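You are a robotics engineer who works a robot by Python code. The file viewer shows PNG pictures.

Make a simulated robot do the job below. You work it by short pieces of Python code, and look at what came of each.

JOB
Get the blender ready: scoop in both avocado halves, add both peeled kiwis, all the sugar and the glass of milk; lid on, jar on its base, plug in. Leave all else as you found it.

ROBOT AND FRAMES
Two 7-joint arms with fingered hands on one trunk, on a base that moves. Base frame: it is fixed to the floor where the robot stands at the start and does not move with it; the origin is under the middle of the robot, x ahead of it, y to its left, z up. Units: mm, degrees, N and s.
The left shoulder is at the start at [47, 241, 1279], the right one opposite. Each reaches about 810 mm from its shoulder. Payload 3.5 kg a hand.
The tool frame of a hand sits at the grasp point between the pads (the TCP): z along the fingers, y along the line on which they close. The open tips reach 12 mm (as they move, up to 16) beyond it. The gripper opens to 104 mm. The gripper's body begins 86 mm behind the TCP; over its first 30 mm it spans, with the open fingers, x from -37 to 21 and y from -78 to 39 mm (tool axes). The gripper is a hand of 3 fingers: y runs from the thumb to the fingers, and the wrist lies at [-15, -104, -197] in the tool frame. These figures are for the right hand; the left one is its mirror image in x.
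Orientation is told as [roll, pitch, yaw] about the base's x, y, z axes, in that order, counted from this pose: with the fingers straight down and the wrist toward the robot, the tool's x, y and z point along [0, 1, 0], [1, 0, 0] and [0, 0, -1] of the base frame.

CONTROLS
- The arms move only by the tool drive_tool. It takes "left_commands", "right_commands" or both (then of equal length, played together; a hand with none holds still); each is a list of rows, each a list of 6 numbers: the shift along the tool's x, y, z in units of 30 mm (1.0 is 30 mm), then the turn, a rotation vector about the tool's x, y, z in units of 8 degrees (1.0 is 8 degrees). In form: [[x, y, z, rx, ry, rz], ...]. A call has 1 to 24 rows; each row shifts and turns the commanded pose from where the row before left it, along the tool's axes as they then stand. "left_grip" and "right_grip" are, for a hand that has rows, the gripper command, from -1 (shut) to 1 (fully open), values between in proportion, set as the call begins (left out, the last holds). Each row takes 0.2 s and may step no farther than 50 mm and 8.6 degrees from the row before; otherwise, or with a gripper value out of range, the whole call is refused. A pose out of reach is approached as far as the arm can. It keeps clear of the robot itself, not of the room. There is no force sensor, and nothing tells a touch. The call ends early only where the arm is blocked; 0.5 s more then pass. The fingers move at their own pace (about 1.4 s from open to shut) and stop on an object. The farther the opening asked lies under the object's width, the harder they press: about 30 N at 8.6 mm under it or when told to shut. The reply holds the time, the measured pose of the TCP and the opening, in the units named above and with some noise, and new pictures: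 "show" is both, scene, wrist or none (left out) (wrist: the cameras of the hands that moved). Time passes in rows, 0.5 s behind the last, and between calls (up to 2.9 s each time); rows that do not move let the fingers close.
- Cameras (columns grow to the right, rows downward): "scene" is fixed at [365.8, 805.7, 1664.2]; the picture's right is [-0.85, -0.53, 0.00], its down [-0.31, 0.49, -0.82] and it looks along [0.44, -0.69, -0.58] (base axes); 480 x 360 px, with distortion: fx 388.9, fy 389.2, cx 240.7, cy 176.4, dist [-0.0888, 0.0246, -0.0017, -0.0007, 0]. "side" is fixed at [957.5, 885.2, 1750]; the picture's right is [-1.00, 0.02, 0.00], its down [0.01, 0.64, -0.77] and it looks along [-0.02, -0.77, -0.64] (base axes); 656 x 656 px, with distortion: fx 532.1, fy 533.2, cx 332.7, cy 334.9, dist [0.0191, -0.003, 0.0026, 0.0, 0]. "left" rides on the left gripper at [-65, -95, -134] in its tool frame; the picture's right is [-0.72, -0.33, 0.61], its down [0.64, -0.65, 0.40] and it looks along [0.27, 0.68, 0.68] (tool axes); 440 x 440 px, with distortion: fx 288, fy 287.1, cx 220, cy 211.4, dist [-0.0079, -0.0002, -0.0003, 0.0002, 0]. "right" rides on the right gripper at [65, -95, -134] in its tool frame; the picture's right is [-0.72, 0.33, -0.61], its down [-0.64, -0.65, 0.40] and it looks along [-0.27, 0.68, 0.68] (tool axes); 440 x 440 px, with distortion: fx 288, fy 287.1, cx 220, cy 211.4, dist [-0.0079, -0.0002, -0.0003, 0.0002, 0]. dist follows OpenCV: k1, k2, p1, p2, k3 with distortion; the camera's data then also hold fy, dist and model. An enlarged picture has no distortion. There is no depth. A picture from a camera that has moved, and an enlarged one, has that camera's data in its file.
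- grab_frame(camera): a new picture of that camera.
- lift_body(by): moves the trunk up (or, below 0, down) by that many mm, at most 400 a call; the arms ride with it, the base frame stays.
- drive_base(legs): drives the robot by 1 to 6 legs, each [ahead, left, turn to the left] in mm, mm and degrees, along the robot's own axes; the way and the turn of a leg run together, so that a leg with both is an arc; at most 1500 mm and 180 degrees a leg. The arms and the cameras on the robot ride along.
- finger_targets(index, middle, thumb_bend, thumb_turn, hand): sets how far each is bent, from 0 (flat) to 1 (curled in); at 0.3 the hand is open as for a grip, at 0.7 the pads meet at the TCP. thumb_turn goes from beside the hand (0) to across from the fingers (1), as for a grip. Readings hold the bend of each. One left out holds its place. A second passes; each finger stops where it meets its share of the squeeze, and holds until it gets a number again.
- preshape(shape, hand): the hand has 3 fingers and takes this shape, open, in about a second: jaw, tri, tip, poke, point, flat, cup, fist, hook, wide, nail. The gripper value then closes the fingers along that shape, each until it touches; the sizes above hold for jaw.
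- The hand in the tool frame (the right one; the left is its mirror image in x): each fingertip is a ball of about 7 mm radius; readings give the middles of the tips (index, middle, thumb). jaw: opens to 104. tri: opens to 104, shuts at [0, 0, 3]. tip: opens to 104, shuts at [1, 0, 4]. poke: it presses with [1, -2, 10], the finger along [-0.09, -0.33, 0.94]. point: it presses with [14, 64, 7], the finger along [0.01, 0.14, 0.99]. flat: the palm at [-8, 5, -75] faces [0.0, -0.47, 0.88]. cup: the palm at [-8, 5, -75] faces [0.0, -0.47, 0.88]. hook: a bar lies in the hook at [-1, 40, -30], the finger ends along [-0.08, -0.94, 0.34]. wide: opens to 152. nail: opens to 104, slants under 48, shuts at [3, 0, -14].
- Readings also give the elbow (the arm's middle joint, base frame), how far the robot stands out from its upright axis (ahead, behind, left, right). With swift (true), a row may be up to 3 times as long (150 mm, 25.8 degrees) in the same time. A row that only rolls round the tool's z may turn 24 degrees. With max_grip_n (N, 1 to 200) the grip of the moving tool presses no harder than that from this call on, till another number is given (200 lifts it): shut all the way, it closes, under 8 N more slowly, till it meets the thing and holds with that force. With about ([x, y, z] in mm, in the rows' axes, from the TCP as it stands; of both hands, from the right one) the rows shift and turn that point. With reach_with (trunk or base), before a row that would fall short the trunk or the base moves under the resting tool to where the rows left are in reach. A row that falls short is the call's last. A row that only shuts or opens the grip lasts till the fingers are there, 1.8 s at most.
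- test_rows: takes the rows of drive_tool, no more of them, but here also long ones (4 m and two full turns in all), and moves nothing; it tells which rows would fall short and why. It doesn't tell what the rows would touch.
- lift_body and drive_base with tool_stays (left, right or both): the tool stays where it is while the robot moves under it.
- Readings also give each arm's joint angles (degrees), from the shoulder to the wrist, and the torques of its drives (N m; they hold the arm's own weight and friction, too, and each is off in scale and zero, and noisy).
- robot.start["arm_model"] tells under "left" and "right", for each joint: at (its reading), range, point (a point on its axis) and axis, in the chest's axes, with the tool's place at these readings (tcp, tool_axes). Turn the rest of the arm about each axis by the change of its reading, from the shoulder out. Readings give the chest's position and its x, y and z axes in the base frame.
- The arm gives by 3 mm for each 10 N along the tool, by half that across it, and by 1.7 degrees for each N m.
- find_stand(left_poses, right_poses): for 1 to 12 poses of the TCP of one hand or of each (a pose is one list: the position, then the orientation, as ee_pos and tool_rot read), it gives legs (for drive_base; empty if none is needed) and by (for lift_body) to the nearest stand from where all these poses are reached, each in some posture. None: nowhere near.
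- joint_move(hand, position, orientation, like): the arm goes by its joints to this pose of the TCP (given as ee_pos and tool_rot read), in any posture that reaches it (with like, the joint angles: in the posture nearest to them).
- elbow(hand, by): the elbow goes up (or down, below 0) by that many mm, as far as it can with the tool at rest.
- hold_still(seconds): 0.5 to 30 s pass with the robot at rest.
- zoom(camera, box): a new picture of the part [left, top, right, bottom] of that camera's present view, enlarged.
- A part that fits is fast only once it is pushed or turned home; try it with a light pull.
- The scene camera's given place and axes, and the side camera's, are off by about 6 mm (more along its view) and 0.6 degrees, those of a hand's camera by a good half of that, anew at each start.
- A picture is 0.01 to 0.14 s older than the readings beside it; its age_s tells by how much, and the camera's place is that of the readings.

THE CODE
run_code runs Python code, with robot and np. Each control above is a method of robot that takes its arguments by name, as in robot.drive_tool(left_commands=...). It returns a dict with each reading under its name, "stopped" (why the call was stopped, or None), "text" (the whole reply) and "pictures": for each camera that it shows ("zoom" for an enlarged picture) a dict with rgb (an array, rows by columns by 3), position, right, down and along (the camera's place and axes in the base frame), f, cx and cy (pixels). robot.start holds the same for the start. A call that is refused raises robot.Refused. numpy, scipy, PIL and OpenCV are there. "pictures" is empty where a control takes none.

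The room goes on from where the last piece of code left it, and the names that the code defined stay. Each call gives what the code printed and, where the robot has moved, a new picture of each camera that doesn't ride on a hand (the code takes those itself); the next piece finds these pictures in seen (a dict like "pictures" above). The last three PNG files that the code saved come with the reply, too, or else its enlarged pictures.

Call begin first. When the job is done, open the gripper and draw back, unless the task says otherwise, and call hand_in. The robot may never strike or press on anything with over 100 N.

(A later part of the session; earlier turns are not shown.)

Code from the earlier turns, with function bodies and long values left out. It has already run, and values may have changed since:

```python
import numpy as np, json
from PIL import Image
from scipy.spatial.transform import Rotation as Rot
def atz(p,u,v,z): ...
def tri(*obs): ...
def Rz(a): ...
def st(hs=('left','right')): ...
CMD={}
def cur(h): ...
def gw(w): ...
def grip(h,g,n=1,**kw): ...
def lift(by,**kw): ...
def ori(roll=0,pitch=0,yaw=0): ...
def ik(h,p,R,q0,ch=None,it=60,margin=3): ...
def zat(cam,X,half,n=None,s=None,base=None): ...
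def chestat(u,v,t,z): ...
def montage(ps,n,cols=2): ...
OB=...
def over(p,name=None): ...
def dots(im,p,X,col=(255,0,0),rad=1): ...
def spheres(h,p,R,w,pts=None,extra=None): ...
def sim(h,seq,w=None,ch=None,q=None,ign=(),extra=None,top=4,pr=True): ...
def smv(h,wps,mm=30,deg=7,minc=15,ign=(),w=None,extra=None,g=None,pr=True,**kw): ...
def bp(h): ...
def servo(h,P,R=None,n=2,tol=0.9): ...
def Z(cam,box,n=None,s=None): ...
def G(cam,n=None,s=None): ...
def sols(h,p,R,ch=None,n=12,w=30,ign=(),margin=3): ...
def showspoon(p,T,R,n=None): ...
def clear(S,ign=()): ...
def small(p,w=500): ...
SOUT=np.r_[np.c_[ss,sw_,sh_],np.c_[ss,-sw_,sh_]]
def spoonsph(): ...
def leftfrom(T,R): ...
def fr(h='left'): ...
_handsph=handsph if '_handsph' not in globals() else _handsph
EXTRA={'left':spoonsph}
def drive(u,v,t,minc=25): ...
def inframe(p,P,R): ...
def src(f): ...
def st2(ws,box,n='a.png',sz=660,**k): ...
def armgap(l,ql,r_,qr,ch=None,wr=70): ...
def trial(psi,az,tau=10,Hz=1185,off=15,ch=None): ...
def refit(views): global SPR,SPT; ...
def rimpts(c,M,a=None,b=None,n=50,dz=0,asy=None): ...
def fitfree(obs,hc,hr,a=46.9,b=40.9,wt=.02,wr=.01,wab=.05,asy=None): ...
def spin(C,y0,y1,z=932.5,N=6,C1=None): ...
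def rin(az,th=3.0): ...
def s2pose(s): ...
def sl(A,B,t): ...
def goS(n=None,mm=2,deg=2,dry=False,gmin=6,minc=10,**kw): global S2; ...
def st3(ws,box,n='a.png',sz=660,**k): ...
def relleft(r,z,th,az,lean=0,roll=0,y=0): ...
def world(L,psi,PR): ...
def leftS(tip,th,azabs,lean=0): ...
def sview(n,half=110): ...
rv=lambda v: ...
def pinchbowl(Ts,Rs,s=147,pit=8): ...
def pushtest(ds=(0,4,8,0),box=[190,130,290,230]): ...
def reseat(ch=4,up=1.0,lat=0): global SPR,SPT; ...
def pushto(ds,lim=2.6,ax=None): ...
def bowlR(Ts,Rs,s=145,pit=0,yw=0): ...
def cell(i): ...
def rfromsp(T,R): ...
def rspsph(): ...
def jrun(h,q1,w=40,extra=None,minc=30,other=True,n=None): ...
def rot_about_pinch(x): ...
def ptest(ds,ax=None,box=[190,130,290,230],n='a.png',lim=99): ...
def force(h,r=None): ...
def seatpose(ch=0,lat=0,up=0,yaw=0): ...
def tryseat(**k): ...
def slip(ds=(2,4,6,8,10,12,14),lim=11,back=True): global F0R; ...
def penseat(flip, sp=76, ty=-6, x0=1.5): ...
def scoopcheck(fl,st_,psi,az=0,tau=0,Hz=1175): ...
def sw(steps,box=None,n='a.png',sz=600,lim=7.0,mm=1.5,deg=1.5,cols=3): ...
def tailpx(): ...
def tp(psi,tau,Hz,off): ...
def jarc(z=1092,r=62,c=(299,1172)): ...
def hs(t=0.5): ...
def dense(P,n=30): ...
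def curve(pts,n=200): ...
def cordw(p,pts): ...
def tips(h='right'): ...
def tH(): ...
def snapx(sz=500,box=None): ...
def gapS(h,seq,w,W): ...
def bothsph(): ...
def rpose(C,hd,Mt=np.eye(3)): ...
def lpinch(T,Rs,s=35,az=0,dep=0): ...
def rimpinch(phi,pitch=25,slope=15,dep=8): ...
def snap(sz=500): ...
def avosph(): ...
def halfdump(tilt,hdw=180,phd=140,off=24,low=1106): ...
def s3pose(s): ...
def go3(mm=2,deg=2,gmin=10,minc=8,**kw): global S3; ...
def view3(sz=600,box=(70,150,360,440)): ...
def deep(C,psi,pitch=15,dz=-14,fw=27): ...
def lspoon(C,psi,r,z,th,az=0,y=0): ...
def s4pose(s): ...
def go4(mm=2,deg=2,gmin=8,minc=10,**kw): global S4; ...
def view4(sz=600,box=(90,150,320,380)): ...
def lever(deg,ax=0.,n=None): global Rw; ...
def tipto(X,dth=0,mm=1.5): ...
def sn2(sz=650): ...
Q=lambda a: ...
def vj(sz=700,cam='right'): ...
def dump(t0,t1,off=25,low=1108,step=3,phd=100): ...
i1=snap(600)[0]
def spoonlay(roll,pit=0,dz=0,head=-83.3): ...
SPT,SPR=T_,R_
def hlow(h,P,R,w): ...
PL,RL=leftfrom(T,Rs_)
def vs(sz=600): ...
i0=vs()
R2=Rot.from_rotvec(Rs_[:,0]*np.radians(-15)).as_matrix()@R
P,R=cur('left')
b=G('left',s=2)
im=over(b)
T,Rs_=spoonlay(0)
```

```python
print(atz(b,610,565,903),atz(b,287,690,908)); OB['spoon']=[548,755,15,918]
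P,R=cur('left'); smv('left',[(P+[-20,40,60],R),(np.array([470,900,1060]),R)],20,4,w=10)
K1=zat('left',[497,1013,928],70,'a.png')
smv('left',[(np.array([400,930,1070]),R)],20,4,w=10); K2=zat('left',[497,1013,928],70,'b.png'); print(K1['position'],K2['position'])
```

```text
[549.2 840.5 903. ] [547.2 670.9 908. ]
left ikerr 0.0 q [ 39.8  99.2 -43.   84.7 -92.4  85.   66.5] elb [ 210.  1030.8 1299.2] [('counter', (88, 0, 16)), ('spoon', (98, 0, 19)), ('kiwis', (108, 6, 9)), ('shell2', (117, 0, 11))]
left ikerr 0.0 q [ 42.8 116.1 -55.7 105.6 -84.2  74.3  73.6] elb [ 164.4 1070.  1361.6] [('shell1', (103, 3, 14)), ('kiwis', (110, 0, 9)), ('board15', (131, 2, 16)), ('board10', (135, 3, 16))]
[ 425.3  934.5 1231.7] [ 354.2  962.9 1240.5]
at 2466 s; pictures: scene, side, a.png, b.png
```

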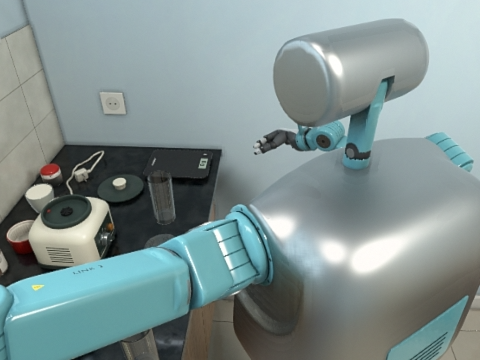

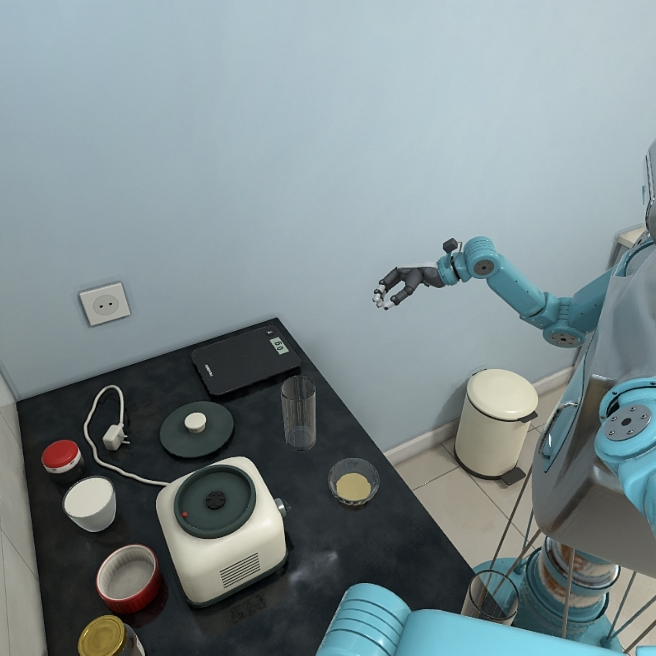

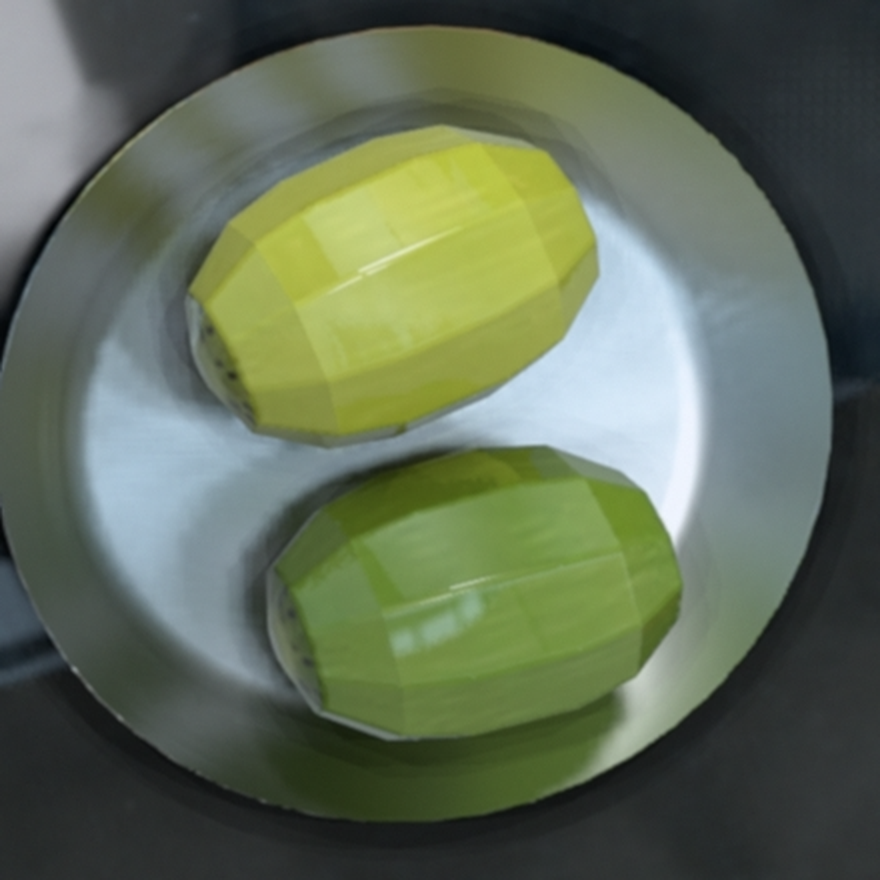

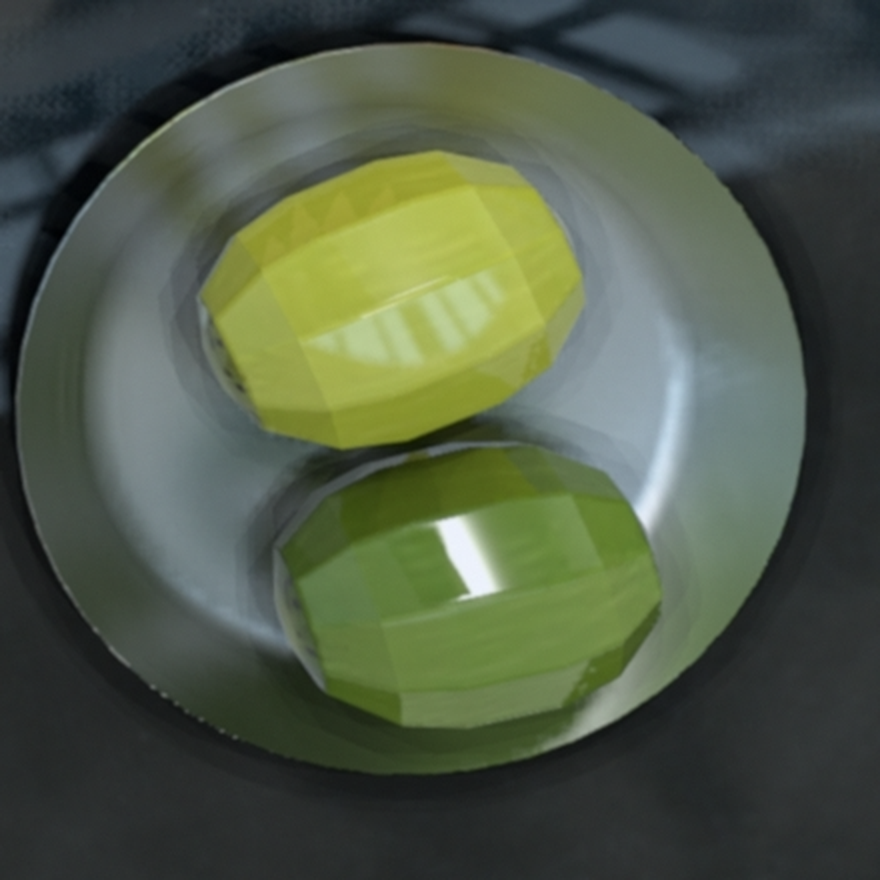

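```python
F={'y_end_near':[(188,292),(199,295)],'y_end_far':[(255,433),(263,430)],'y_top1':[(297,302),(300,342)],'y_top2':[(523,202),(503,258)],'y_far':[(598,268),(583,295)],'y_sh':[(255,240),(262,270)],
'g_end_near':[(272,562),(277,547)],'g_end_far':[(323,710),(326,692)],'g_top1':[(386,608),(380,622)],'g_top2':[(625,551),(612,565)],'g_far':[(682,587),(662,597)],'g_s':[(402,685),(399,692)]}
for k_,(a,b_) in F.items():
    X,e=tri((K1,*a),(K2,*b_)); print(k_,X.round(1),e)
for nm,a,b_ in (('y',(394,287),(391,300)),('g',(475,593),(468,587))): print(nm,tri((K1,*a),(K2,*b_)))
print([atz(K1,u,v,915).round() for u,v in ((430,25),(831,420),(400,822),(0,400))])
for z in (924,928):
  print(z,'y ends',atz(K1,222,362,z).round(1),atz(K1,570,205,z).round(1),'g ends',atz(K1,296,636,z).round(1),atz(K1,660,555,z).round(1))
```

```text
y_end_near [458.4 986.4 927. ] [0.3, 0.3]
y_end_far [483.6 986.7 930.2] [0.2, 0.2]
y_top1 [463.8 996.1 950.8] [0.3, 0.3]
y_top2 [ 463.3 1030.   951.4] [0.9, 0.9]
y_far [ 479.9 1042.5  935. ] [0.3, 0.3]
y_sh [453.6 996.2 941.4] [0.2, 0.2]
g_end_near [504.5 981.  929.3] [0.4, 0.4]
g_end_far [528.6 978.1 935.5] [0.2, 0.2]
g_top1 [512. 990. 951.] [0.6, 0.6]
g_top2 [ 520.7 1027.8  942.6] [0.0, 0.0]
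g_far [ 529.5 1033.5  941.5] [0.2, 0.2]
g_s [524.4 988.1 950.3] [0.3, 0.3]
y (array([ 470.6, 1015.1,  930.2]), [0.4, 0.4])
g (array([ 520.5, 1007. ,  934.2]), [0.3, 0.3])
[array([ 436., 1041.,  915.]), array([ 522., 1074.,  915.]), array([559., 986., 915.]), array([464., 953., 915.])]
924 y ends [471.7 987.6 924. ] [ 470.9 1046.6  924. ] g ends [519.3 980.9 924. ] [ 529.6 1038.5  924. ]
928 y ends [471.1 987.  928. ] [ 470.3 1045.1  928. ] g ends [518.  980.3 928. ] [ 528.3 1037.1  928. ]
at 2466 s; pictures: none, as the robot has not moved
```

```python
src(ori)
KY=np.array([470.8,1015.5,930]); KG=np.array([521.5,1007.5,931])
def best(h,P,R,b,w=70,n=10,ign=()):
    s=sols(h,P,R,chestat(*b),n=n,w=w,ign=ign); s=sorted(s,key=lambda x:-min(x[0],x[1]))
    return (s[0][0],s[0][1],s[0][2].round().astype(int).tolist()) if s else None
for b in ((-272,900,-60,1265),(-268,1000,-60,1265),(-272,900,-40,1265),(-268,1000,-60,1320)):
    print(b)
    for nm,P,y in (('y',KY,-89),('g',KG,-100),('y2',KY,91),('g2',KG,80),('jar',np.array([299,1172,1085]),-90),('jar2',np.array([299,1172,1085]),-20),('jar3',np.array([299,1172,1085]),80)):
        print('  ',nm,best('left',P+[0,0,3],ori(0,0,y),b))
```

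```text
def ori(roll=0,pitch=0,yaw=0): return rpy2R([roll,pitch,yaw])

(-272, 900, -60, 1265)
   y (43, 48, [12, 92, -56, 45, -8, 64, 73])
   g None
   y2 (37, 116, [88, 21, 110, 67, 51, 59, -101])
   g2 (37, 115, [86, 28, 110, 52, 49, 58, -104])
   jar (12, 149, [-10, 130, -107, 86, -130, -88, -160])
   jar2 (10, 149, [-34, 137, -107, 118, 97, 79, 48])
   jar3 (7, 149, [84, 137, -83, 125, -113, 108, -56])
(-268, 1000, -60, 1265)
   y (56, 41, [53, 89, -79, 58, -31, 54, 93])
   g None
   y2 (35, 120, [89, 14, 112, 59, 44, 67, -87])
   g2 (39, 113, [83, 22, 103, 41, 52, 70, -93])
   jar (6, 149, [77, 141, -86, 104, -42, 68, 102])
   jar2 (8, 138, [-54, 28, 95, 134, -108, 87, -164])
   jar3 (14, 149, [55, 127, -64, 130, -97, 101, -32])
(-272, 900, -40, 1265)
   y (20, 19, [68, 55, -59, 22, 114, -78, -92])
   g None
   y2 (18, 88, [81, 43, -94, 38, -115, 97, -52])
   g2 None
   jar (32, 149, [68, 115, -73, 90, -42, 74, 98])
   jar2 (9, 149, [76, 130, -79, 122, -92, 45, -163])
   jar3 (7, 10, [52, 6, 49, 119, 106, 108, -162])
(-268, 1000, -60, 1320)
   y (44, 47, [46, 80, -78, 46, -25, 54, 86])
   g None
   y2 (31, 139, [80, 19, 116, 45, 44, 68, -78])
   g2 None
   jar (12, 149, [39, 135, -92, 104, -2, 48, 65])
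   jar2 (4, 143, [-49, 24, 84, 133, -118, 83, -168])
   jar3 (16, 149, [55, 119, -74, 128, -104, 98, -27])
at 2466 s; pictures: none, as the robot has not moved
```

```python
def Rk(yaw,t):
    R=ori(0,0,yaw); y=R[:,1]; n=np.array([-y[1],y[0],0]); n=n if n[0]>0 else -n
    z=np.array([0,0,-1.])*np.cos(np.radians(t))+n*np.sin(np.radians(t)); return np.array([np.cross(y,z),y,z]).T
for b in ((-272,900,-50,1265),(-270,950,-50,1290),(-272,900,-60,1290)):
    print(b)
    for nm,P,y,t in (('y',KY,-89,15),('g',KG,-100,25),('g',KG,-100,35),('jar',np.array([299,1172,1085]),-90,0),('jar',np.array([299,1172,1085]),-90,15),('jar',np.array([299,1172,1085]),-60,0)):
        print('  ',nm,t,best('left',P+[0,0,3],Rk(y,t),b))
P,R=cur('left'); smv('left',[(np.array([380,960,1150]),R),(np.array([330,1080,1200]),R)],20,4,w=10); J1=zat('left',[299,1172,1050],90,'a.png'); print(J1['position'])
```

```text
(-272, 900, -50, 1265)
   y 15 (56, 21, [16, 91, -43, 67, -31, 42, 80])
   g 25 (45, 20, [48, 80, -66, 47, -33, 53, 60])
   g 35 (15, 7, [98, 86, -132, 60, -3, 37, 38])
   jar 0 (18, 149, [73, 129, -84, 90, -38, 76, 91])
   jar 15 (8, 147, [77, 139, -86, 102, -40, 62, 84])
   jar 0 (8, 149, [79, 139, -86, 103, -49, 58, 123])
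(-270, 950, -50, 1290)
   y 15 (64, 20, [40, 83, -62, 67, -44, 39, 90])
   g 25 (44, 18, [43, 72, -54, 46, -46, 50, 68])
   g 35 (7, 14, [96, 77, -140, 59, 14, 31, 30])
   jar 0 (20, 149, [72, 127, -85, 98, -41, 66, 98])
   jar 15 (12, 147, [75, 135, -88, 110, -44, 52, 91])
   jar 0 (12, 149, [81, 135, -89, 112, 122, -51, -46])
(-272, 900, -60, 1290)
   y 15 (48, 31, [29, 99, -82, 66, 10, 40, 51])
   g 25 (43, 37, [24, 89, -72, 45, 6, 51, 40])
   g 35 (49, 19, [45, 94, -98, 58, 26, 41, 18])
   jar 0 (14, 149, [-5, 128, -105, 86, -134, -82, -158])
   jar 15 (5, 147, [34, 142, -108, 98, -159, -57, -152])
   jar 0 (15, 149, [-9, 132, -109, 100, -114, -74, -149])
left ikerr 0.0 q [ 65.7 144.  -60.6 108.9 -75.2  91.   48.2] elb [  25.2 1145.8 1385.7] [('spout', (89, 10, 9)), ('jar', (93, 11, 9)), ('shell1', (117, 0, 15)), ('kiwis', (139, 0, 9))]
[ 286.8 1113.9 1371.4]
at 2469 s; pictures: scene, side, a.png
```

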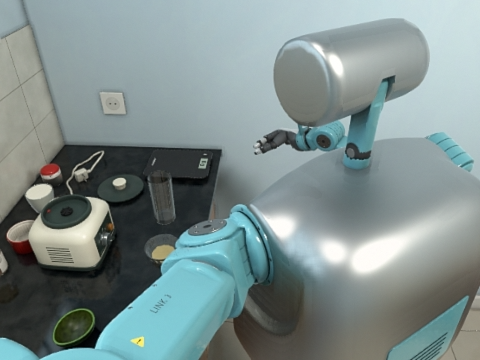

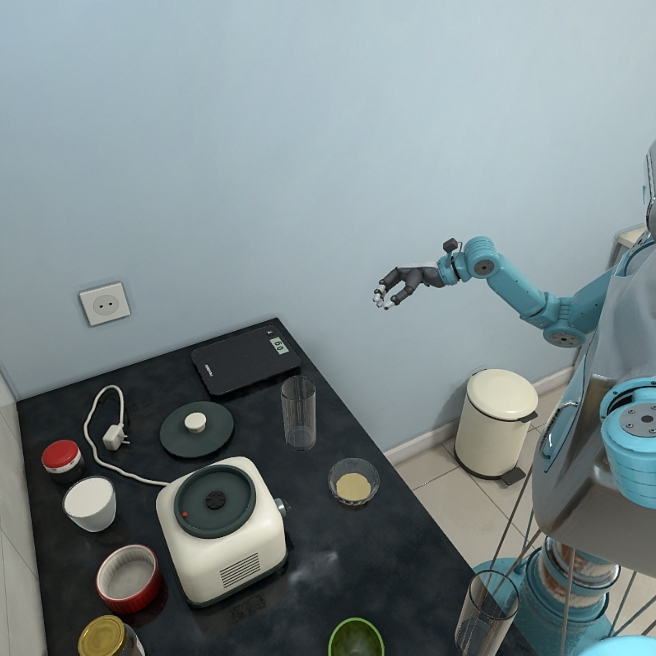

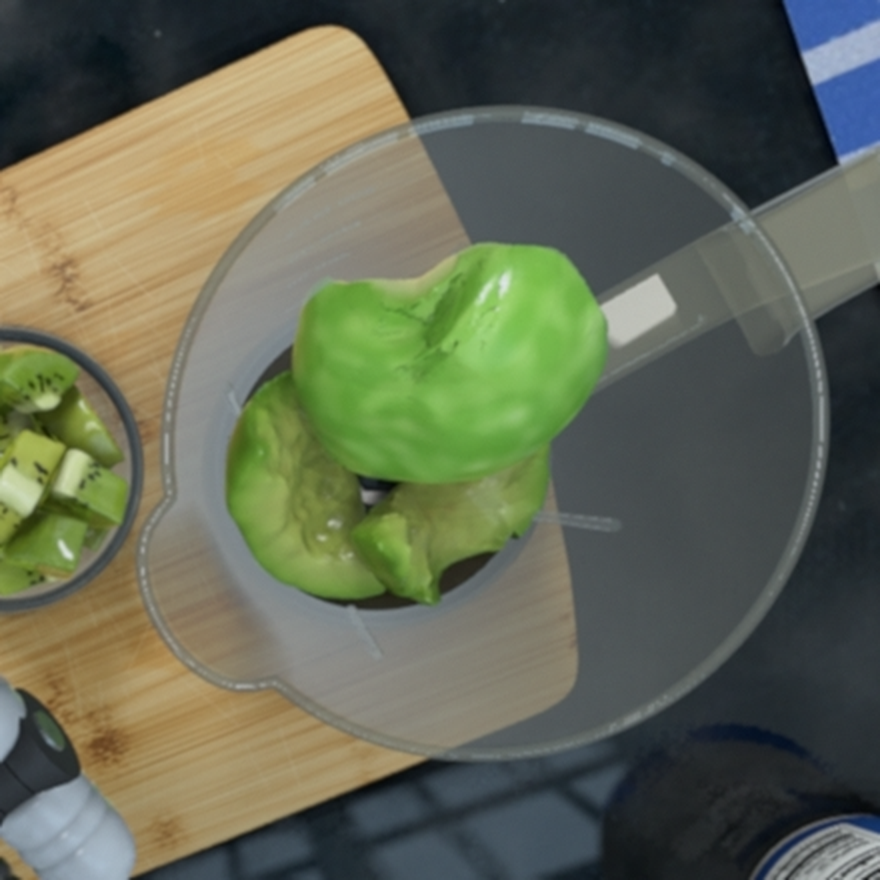

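```python
P,R=cur('left'); smv('left',[(np.array([330,960,1130]),R)],20,4,w=10); J2=zat('left',[299,1172,1000],70,'a.png'); print(J2['position'])
```

```text
left ikerr 0.0 q [ 61.6 128.6 -59.5 121.5 -81.3  85.9  75. ] elb [ 101.5 1120.6 1367.2] [('spout', (85, 1, 9)), ('jar', (89, 0, 9)), ('glassA', (147, 6, 10)), ('kbowl', (157, 6, 9))]
[ 285.4  993.7 1300.6]
at 2471 s; pictures: scene, side, a.png
```

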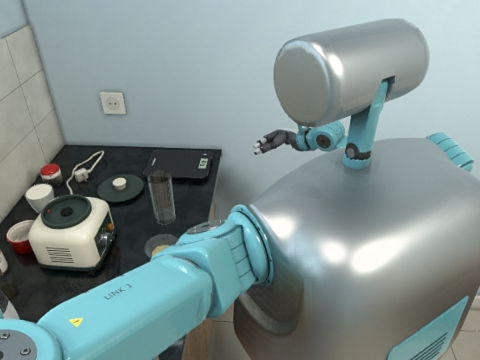

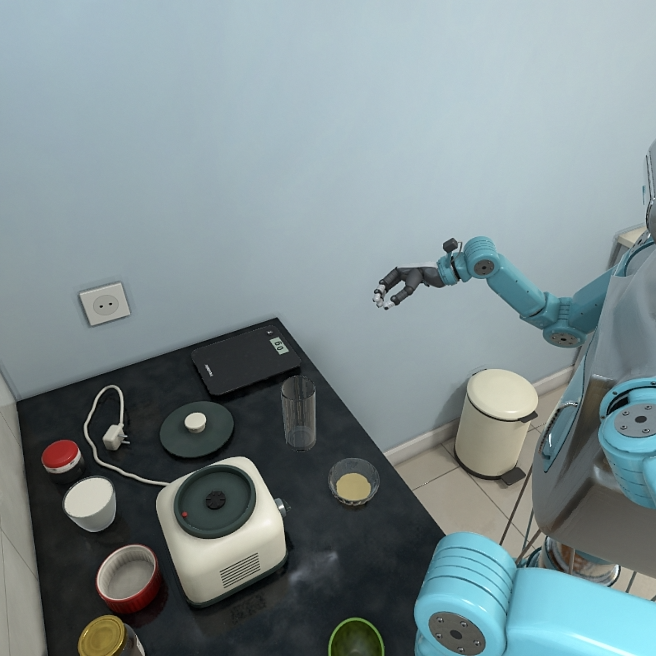

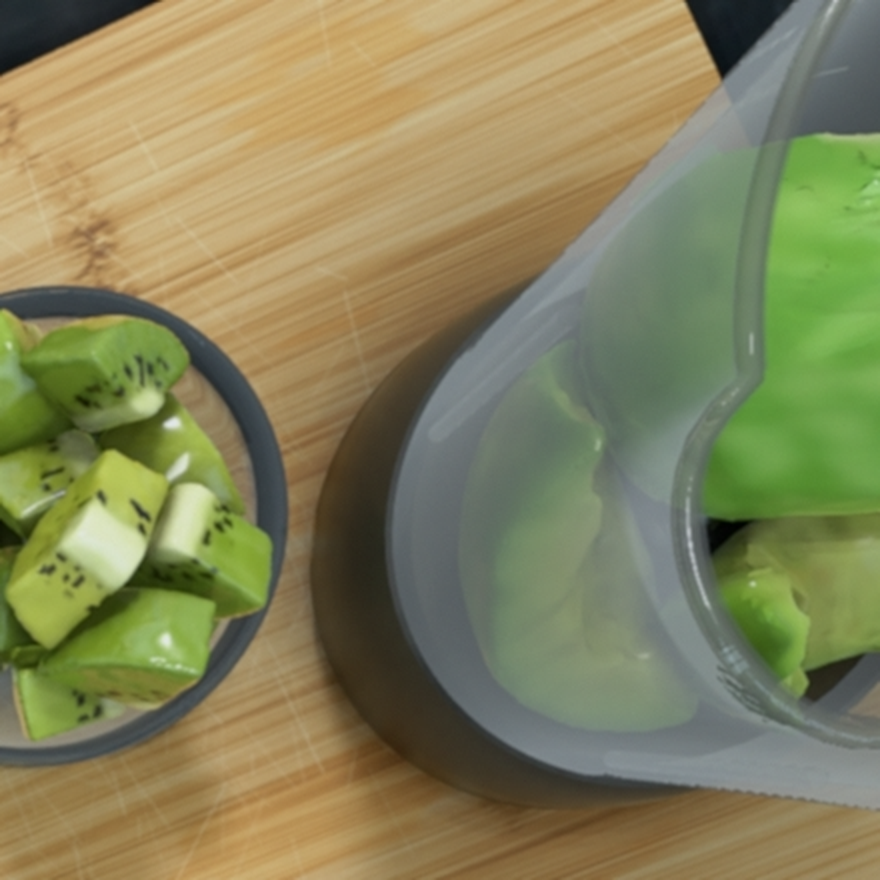

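```python
for a,b_ in (((432,600),(800,692)),((395,530),(757,600)),((420,332),(862,220)),((365,282),(828,135))): print(tri((J1,*a),(J2,*b_)))
print([atz(J1,u,v,1092).round().tolist() for u,v in ((500,105),(829,430),(500,759),(160,440))])
print([atz(J1,u,v,1025).round().tolist() for u,v in ((297,350),(607,330),(450,483),(500,243))])
b=(-272,900,-58,1285)
for nm,P,y,t in (('y',KY,-89,15),('g',KG,-100,22),('jar',np.array([310,1165,1085]),-90,0),('jar',np.array([310,1165,1085]),-110,-10)):
    q,e,ea,pts=ik('left',P+[0,0,3],Rk(y,t),[50,90,-70,60,-30,50,80],chestat(*b)); print(nm,q.round(),round(e+ea,1),sorted((round(v[0]),k) for k,v in clear(spheres('left',P+[0,0,3],Rk(y,t),74,pts)).items())[:5])
```

```text
(array([ 338. , 1166.7,  978. ]), [2.6, 2.6])
(array([ 318.5, 1164.9,  979.7]), [0.1, 0.1])
(array([ 272.2, 1187.9,  998. ]), [1.5, 1.5])
(array([ 258.1, 1177.7, 1013.8]), [0.5, 0.5])
[[245.0, 1198.0, 1092.0], [326.0, 1229.0, 1092.0], [359.0, 1151.0, 1092.0], [274.0, 1116.0, 1092.0]]
[[266.0, 1155.0, 1025.0], [293.0, 1221.0, 1025.0], [310.0, 1175.0, 1025.0], [264.0, 1207.0, 1025.0]]
y [ 41.  98. -87.  66.  -3.  39.  59.] 0.0 [(-15, 'kiwis'), (-1, 'jar'), (6, 'plate'), (9, 'spout'), (20, 'counter')]
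g [ 41.  86. -80.  41.  -7.  55.  49.] 0.2 [(-15, 'kiwis'), (6, 'plate'), (20, 'counter'), (39, 'jar'), (43, 'spout')]
jar [ 48. 135. -96.  86.  -9.  67.  65.] 0.2 [(-16, 'jar'), (-16, 'spout'), (26, 'jhandle'), (104, 'kbowl'), (154, 'yog')]
jar [ 44. 123. -89.  71. -18.  88.  61.] 0.0 [(-18, 'jar'), (-14, 'spout'), (35, 'jhandle'), (102, 'kbowl'), (142, 'yog')]
at 2471 s; pictures: none, as the robot has not moved
```

```python
Ry_=Rk(-89,3)
smv('left',[(np.array([400,880,1110]),cur('left')[1]),(np.array([440,880,1080]),Ry_)],20,5,w=76,g=gw(76))
drive(-272,920,-60); st()
Py=KY+[0,0,3.5]
smv('left',[(Py+[0,0,120],Ry_),(Py+[0,0,45],Ry_)],15,4,w=76); servo('left',Py+[0,0,45],n=1)
def kv(K,hd,sz=700,h='left'):
    p=Z(h,[130,170,400,440] if h=='left' else [40,170,310,440]); im=over(p); ax=Rz(hd)[:,0]; t=np.linspace(0,2*np.pi,20)
    for s_,r_ in ((-29,13),(29,13),(0,22)): dots(im,p,K+ax*s_+r_*(np.outer(np.cos(t),Rz(hd)[:,1])+np.outer(np.sin(t),[0,0,1])),rad=2)
    return small(im,sz)
montage([kv(KY,91)],'a.png',1); sim('left',[(Py,Ry_)],w=76,ign=('kiwis',))
```

```text
left ikerr 0.3 q [ 63.1 108.2 -70.3  72.  -42.7  66.8 105. ] elb [ 179.3 1073.9 1306.3] [('shell1', (124, 3, 9)), ('kiwis', (129, 23, 32)), ('back', (129, 21, 38)), ('kbowl', (141, 0, 9))]
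drive clearance (110, 'jar')
t 2477.6 base [-274.7  916.9  -60. ] chest [-257.   890.1 1262.5] trunk [-357.0, 397.0]
left [ 449.4  994.2 1081.2] rpy [  3.5   0.3 -89.2] w 77.0 jaw q [ 63.7 108.4 -70.5  72.5 -43.4  66.7 105.2] elb [ 187.3 1191.8 1304.2]
right [-123.1  391.  1071.9] rpy [ 62.1  11.9 -91.4] w 16.7 jaw q [ 22.8  21.4 -13.1 123.9  25.8 -72.5  89.2] elb [-486.1  603.5 1004.7]
left ikerr 0.0 q [ 64.5  99.2 -89.5  58.2 -28.6  60.8  86.5] elb [ 213.7 1160.6 1271.4] [('kiwis', (15, 7, 9)), ('jar', (28, 7, 39)), ('spout', (42, 7, 39)), ('plate', (52, 7, 9))]
at [ 470.9 1014.9  977.1] err [ 0.1 -0.6 -1.4]
left ikerr 0.2 q [ 61.1  94.  -96.   53.2 -18.3  57.5  78.2] elb [ 224.1 1144.2 1255.5] [('plate', (7, 0, 9)), ('jar', (21, 0, 39)), ('counter', (21, 0, 9)), ('spout', (37, 0, 39))]
at 2480 s; pictures: scene, side, a.png
```

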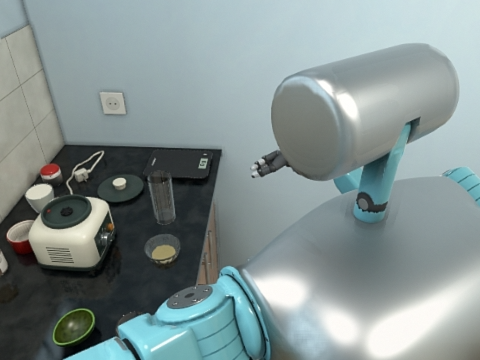

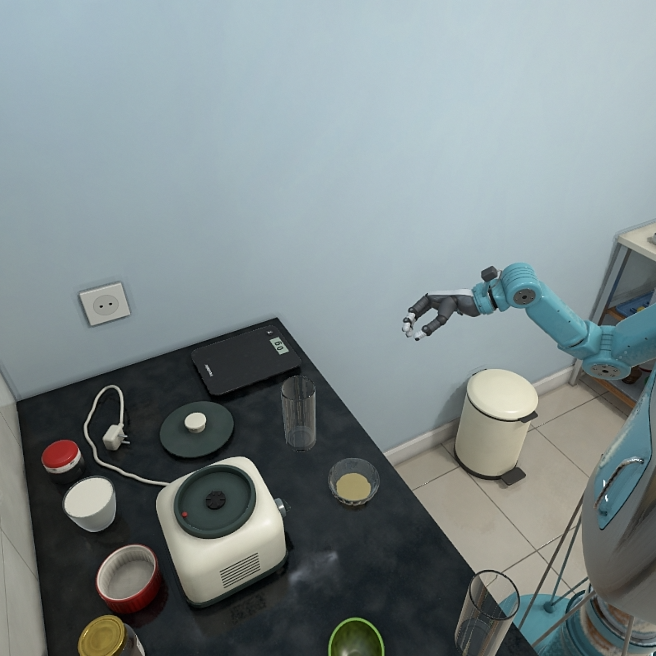

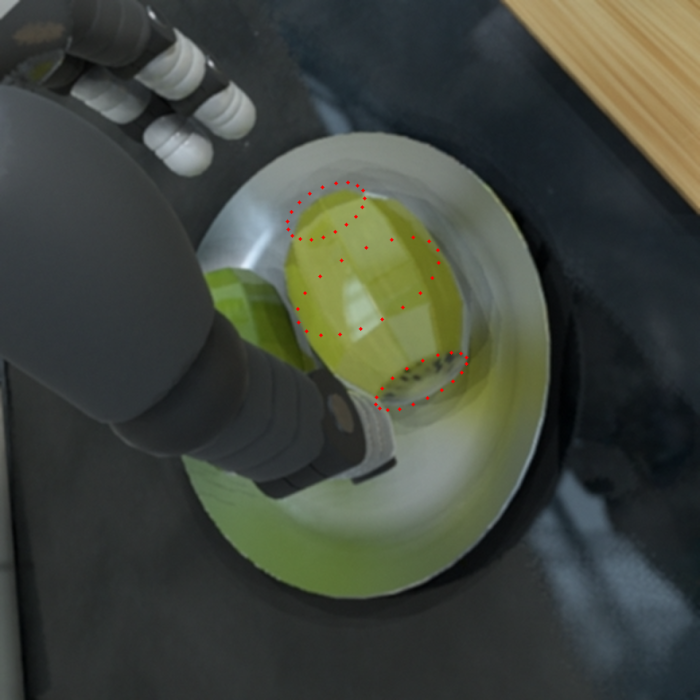

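```python
OFL=cur('left')[0]-bp('left')[0]; Pg=KY+OFL-Ry_@[1.5,0,3]+[0,1,-0.5]
smv('left',[(Pg+[0,0,15],Ry_),(Pg,Ry_)],6,3,w=76,ign=('kiwis',),minc=3); print(bp('left')[0]-KY)
grip('left',-1,6,max_grip_n=6); hs(.5); fr('left'); i0=kv(KY,91,550)
P,R=cur('left'); smv('left',[(P+[0,0,20],R)],4,3,w=58,ign=('kiwis',),minc=3,pr=False); hs(1.5); fr('left'); i1=kv(KY+[0,0,20],91,550); montage([i0,i1],'a.png')
```

```text
left ikerr 0.1 q [ 60.5  94.5 -95.4  54.2 -18.5  57.   78.5] elb [ 223.1 1145.9 1257.1] [('plate', (8, 7, 9)), ('jar', (20, 4, 39)), ('counter', (22, 7, 9)), ('spout', (35, 7, 39))]
[-2.6  0.9  3.1]
55.2 [[-6.2, 34.2, 3.8], [11.7, 33.7, 3.9], [0.1, -38.3, 3.0]] [0.49, 0.49, 0.49, 1.0]
55.2 [[-6.2, 34.2, 3.8], [11.7, 33.7, 3.9], [0.1, -38.3, 3.0]] [0.49, 0.49, 0.49, 1.0]
at 2488 s; pictures: scene, side, a.png
```

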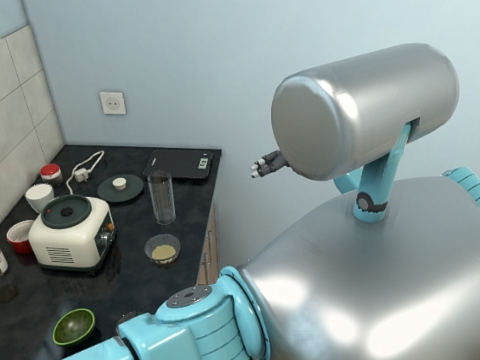

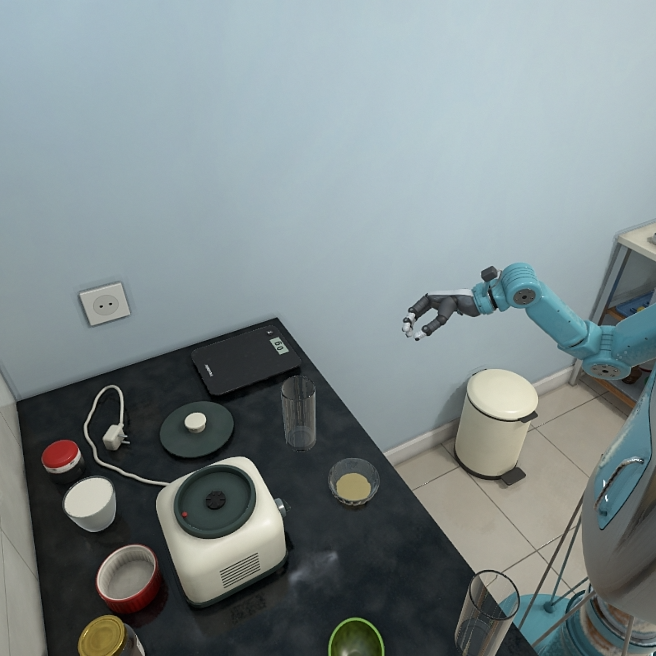

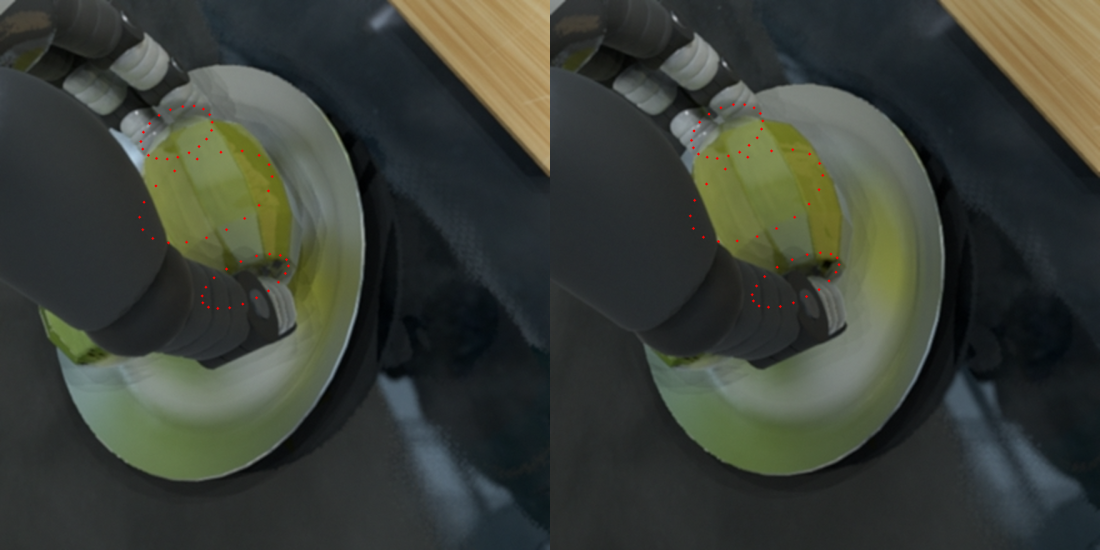

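```python
def jargap(h,P,R,w,c=(299,1172),rim=1092):
    S=_handsph(h,w); X=P+S[:,:3]@R.T; r=np.hypot(X[:,0]-c[0],X[:,1]-c[1]); m=99
    for (x,rr,s_) in zip(X,r,S[:,3]):
        zz=np.linspace(rim-80,rim,17); rw=60-(rim-zz)*0.11; m=min(m,np.hypot(rr-rw,x[2]-zz).min()-2-s_)
    return round(m,1)
Rj=Rk(-95,0)
for du in (0,8):
  for z in (1090,1080,1070,1060): print(du,z,[jargap('left',np.array([299+du,1172+dv,z]),Rj,66) for dv in (-3,0,3)])
P,R=cur('left'); kx=np.array([[0,0,3,24]])
smv('left',[(P+[0,0,100],R),(P+[-20,0,190],R),(np.array([305,1172,1140]),Rj)],14,3,w=58,extra=kx,ign=('kiwis',),minc=10); servo('left',np.array([305,1172,1140]),n=1); fr('left')
montage([vj(cam='left')],'a.png',1)
```

```text
0 1090 [np.float64(0.6), np.float64(2.8), np.float64(5.2)]
0 1080 [np.float64(-2.8), np.float64(-0.0), np.float64(2.4)]
0 1070 [np.float64(-5.6), np.float64(-2.9), np.float64(-0.5)]
0 1060 [np.float64(-8.4), np.float64(-5.8), np.float64(-3.4)]
8 1090 [np.float64(-0.9), np.float64(1.3), np.float64(3.6)]
8 1080 [np.float64(-4.4), np.float64(-1.8), np.float64(0.8)]
8 1070 [np.float64(-7.2), np.float64(-4.5), np.float64(-2.1)]
8 1060 [np.float64(-10.0), np.float64(-7.2), np.float64(-4.9)]
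left ikerr 0.3 q [ 74.3 139.6 -80.4  84.4 -37.   87.7  89. ] elb [  49.2 1274.2 1341. ] [('jar', (20, 29, 41)), ('spout', (22, 27, 41)), ('plate', (25, 0, 41)), ('counter', (39, 0, 41))]
at [ 305.2 1172.  1139.5] err [ 0.2 -0.  -0.5]
54.7 [[-4.9, 33.2, 3.3], [11.7, 33.7, 3.9], [0.1, -38.3, 3.0]] [0.49, 0.49, 0.5, 1.0]
at 2495 s; pictures: scene, side, a.png
```

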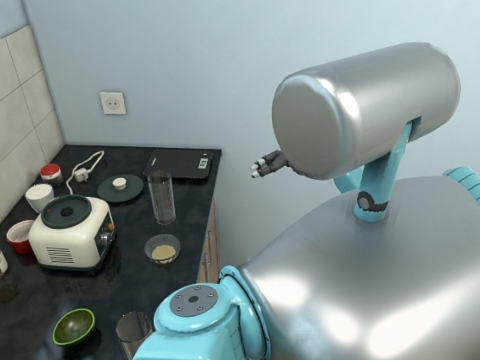

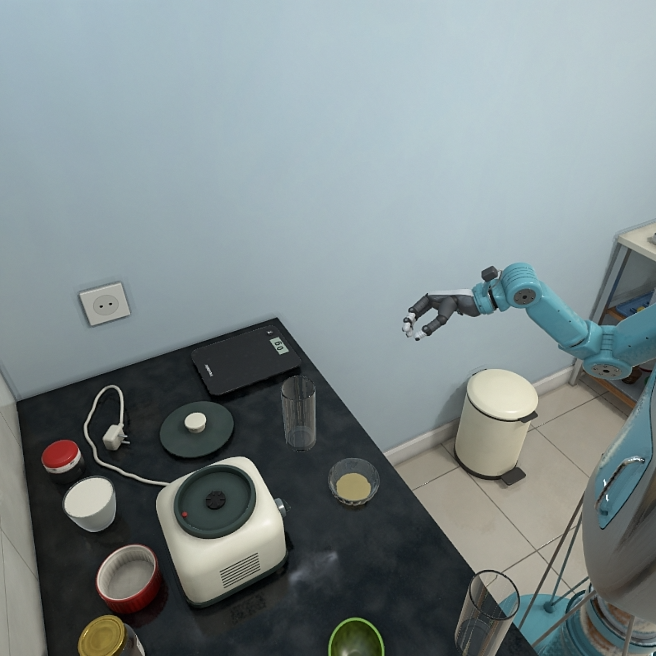

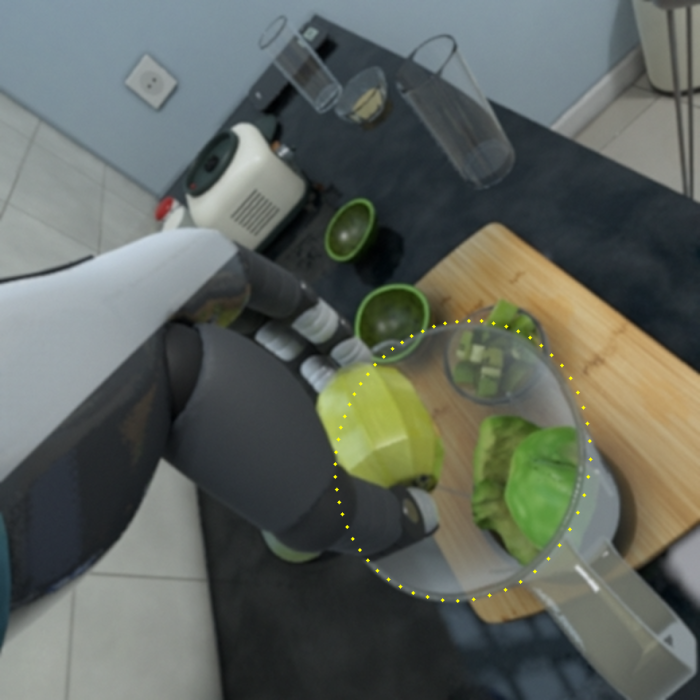

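```python
P,R=cur('left'); smv('left',[(P+[2,4,-48],R)],8,3,w=58,ign=('jar','spout'),minc=10,pr=False); i0=vj(600,'left')
grip('left',gw(66),4); hs(1); fr('left'); i1=vj(600,'left')
P,R=cur('left'); smv('left',[(P+[0,0,60],R)],12,3,w=66,ign=('jar','spout'),minc=10,pr=False); montage([i0,i1,vj(600,'left')],'a.png',3)
```

```text
64.7 [[-5.6, 39.9, 4.0], [11.5, 40.3, 3.5], [0.0, -40.7, 2.5]] [0.45, 0.45, 0.46, 0.99]
at 2501 s; pictures: scene, side, a.png
```

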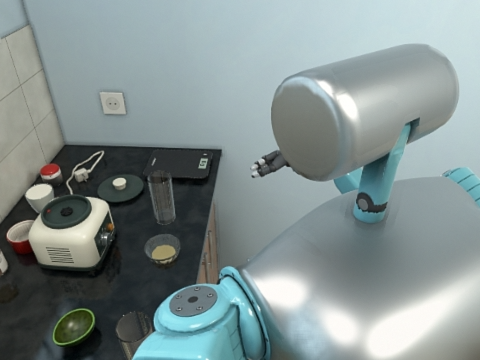

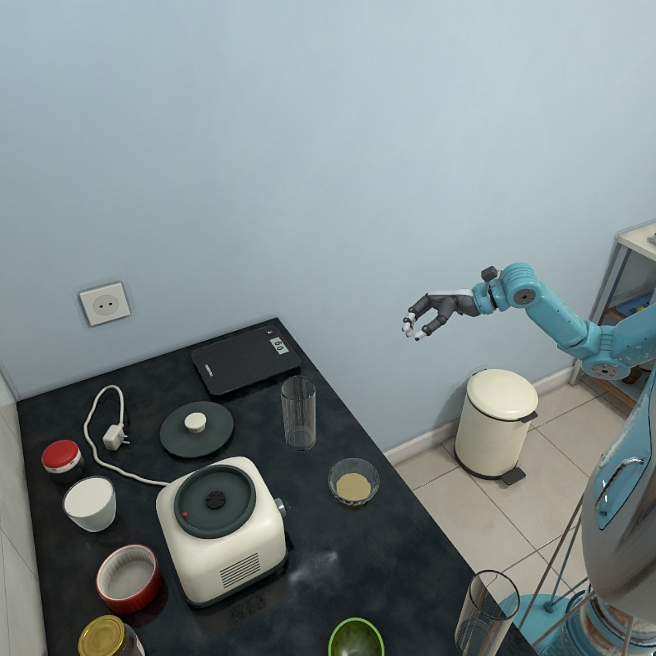

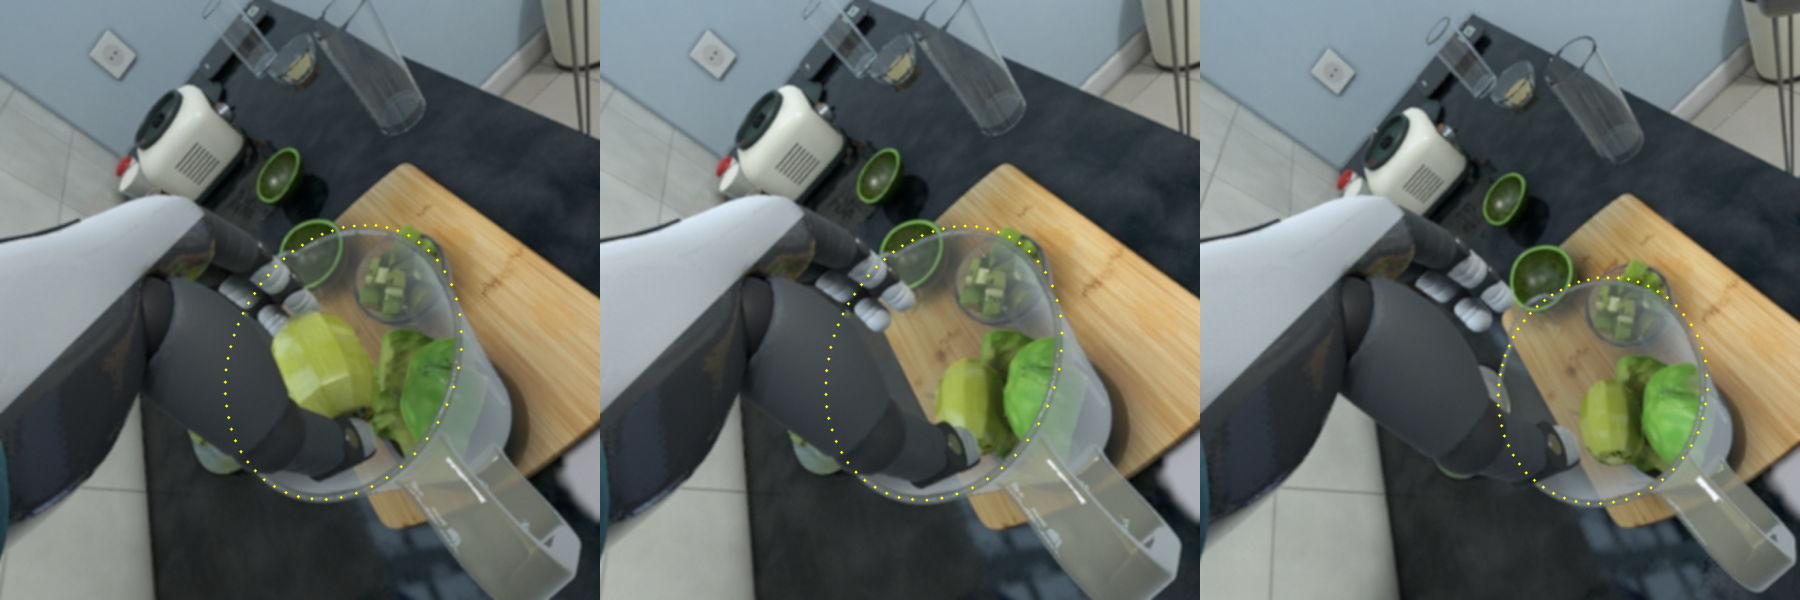

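```python
Rg_=Rk(-100,20); Pg0=KG-Rg_@[1.5,0,3]
smv('left',[(np.array([420,1080,1140]),Rk(-98,8)),(Pg0+[-10,0,130],Rg_),(Pg0+[0,0,45],Rg_)],15,4,w=76,g=gw(76),ign=('kiwis',)); servo('left',Pg0+[0,0,45],n=1)
montage([kv(KG,80)],'a.png',1); sim('left',[(Pg0,Rg_)],w=76,ign=('kiwis',))
```

```text
left ikerr 0.3 q [ 72.9  95.5 -96.4  51.6 -25.2  57.4  64.4] elb [ 220.7 1148.9 1256.9] [('jar', (43, 4, 32)), ('spout', (44, 2, 9)), ('plate', (51, 25, 9)), ('counter', (65, 25, 9))]
at [ 519.3 1007.   978.4] err [ 0.2 -0.9  0.1]
left ikerr 0.0 q [  69.2   89.5 -106.8   45.4   -8.8   54.9   53.4] elb [ 232.5 1127.1 1244.6] [('plate', (6, 0, 9)), ('counter', (20, 0, 9)), ('jar', (39, 0, 44)), ('spout', (45, 0, 44))]
at 2507 s; pictures: scene, side, a.png
```

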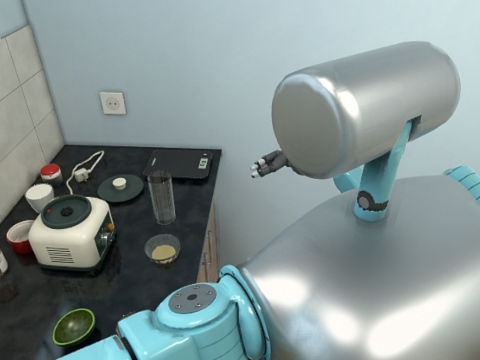

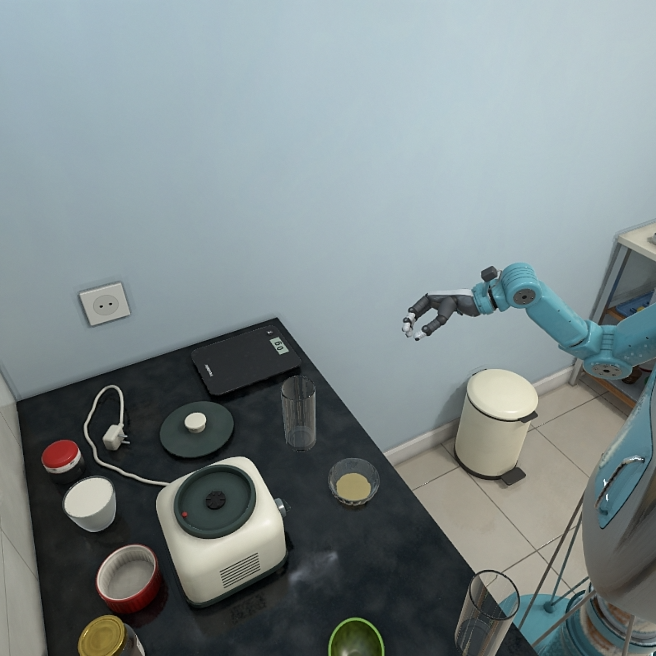

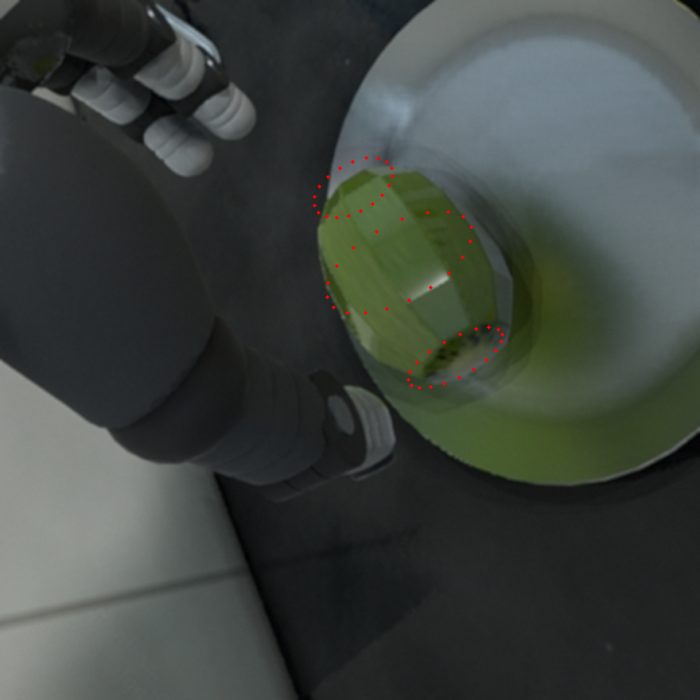

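```python
OFL=cur('left')[0]-bp('left')[0]; Pg=Pg0+OFL+[0,1.5,-1]
smv('left',[(Pg+[0,0,15],Rg_),(Pg,Rg_)],6,3,w=76,ign=('kiwis',),minc=2); print(bp('left')[0]-Pg0)
grip('left',-1,6,max_grip_n=6); hs(.5); fr('left'); i0=kv(KG,80,550)
P,R=cur('left'); smv('left',[(P+[0,0,20],R)],4,3,w=58,ign=('kiwis',),minc=2,pr=False); hs(1.5); fr('left'); i1=kv(KG+[0,0,20],80,550); montage([i0,i1],'a.png')
```

```text
left ikerr 0.2 q [  67.9   89.4 -105.4   44.6   -8.7   55.5   53.3] elb [ 232.8 1126.5 1244.1] [('plate', (7, 8, 9)), ('counter', (21, 8, 9)), ('jar', (40, 8, 44)), ('spout', (46, 8, 44))]
[-0.2  2.6  0.2]
56.2 [[-5.8, 36.1, 3.3], [10.2, 36.5, 4.5], [0.0, -34.3, 3.2]] [0.48, 0.48, 0.5, 1.0]
56.3 [[-5.8, 36.1, 3.3], [10.0, 36.2, 4.2], [0.0, -34.3, 3.2]] [0.47, 0.48, 0.5, 1.0]
at 2515 s; pictures: scene, side, a.png
```

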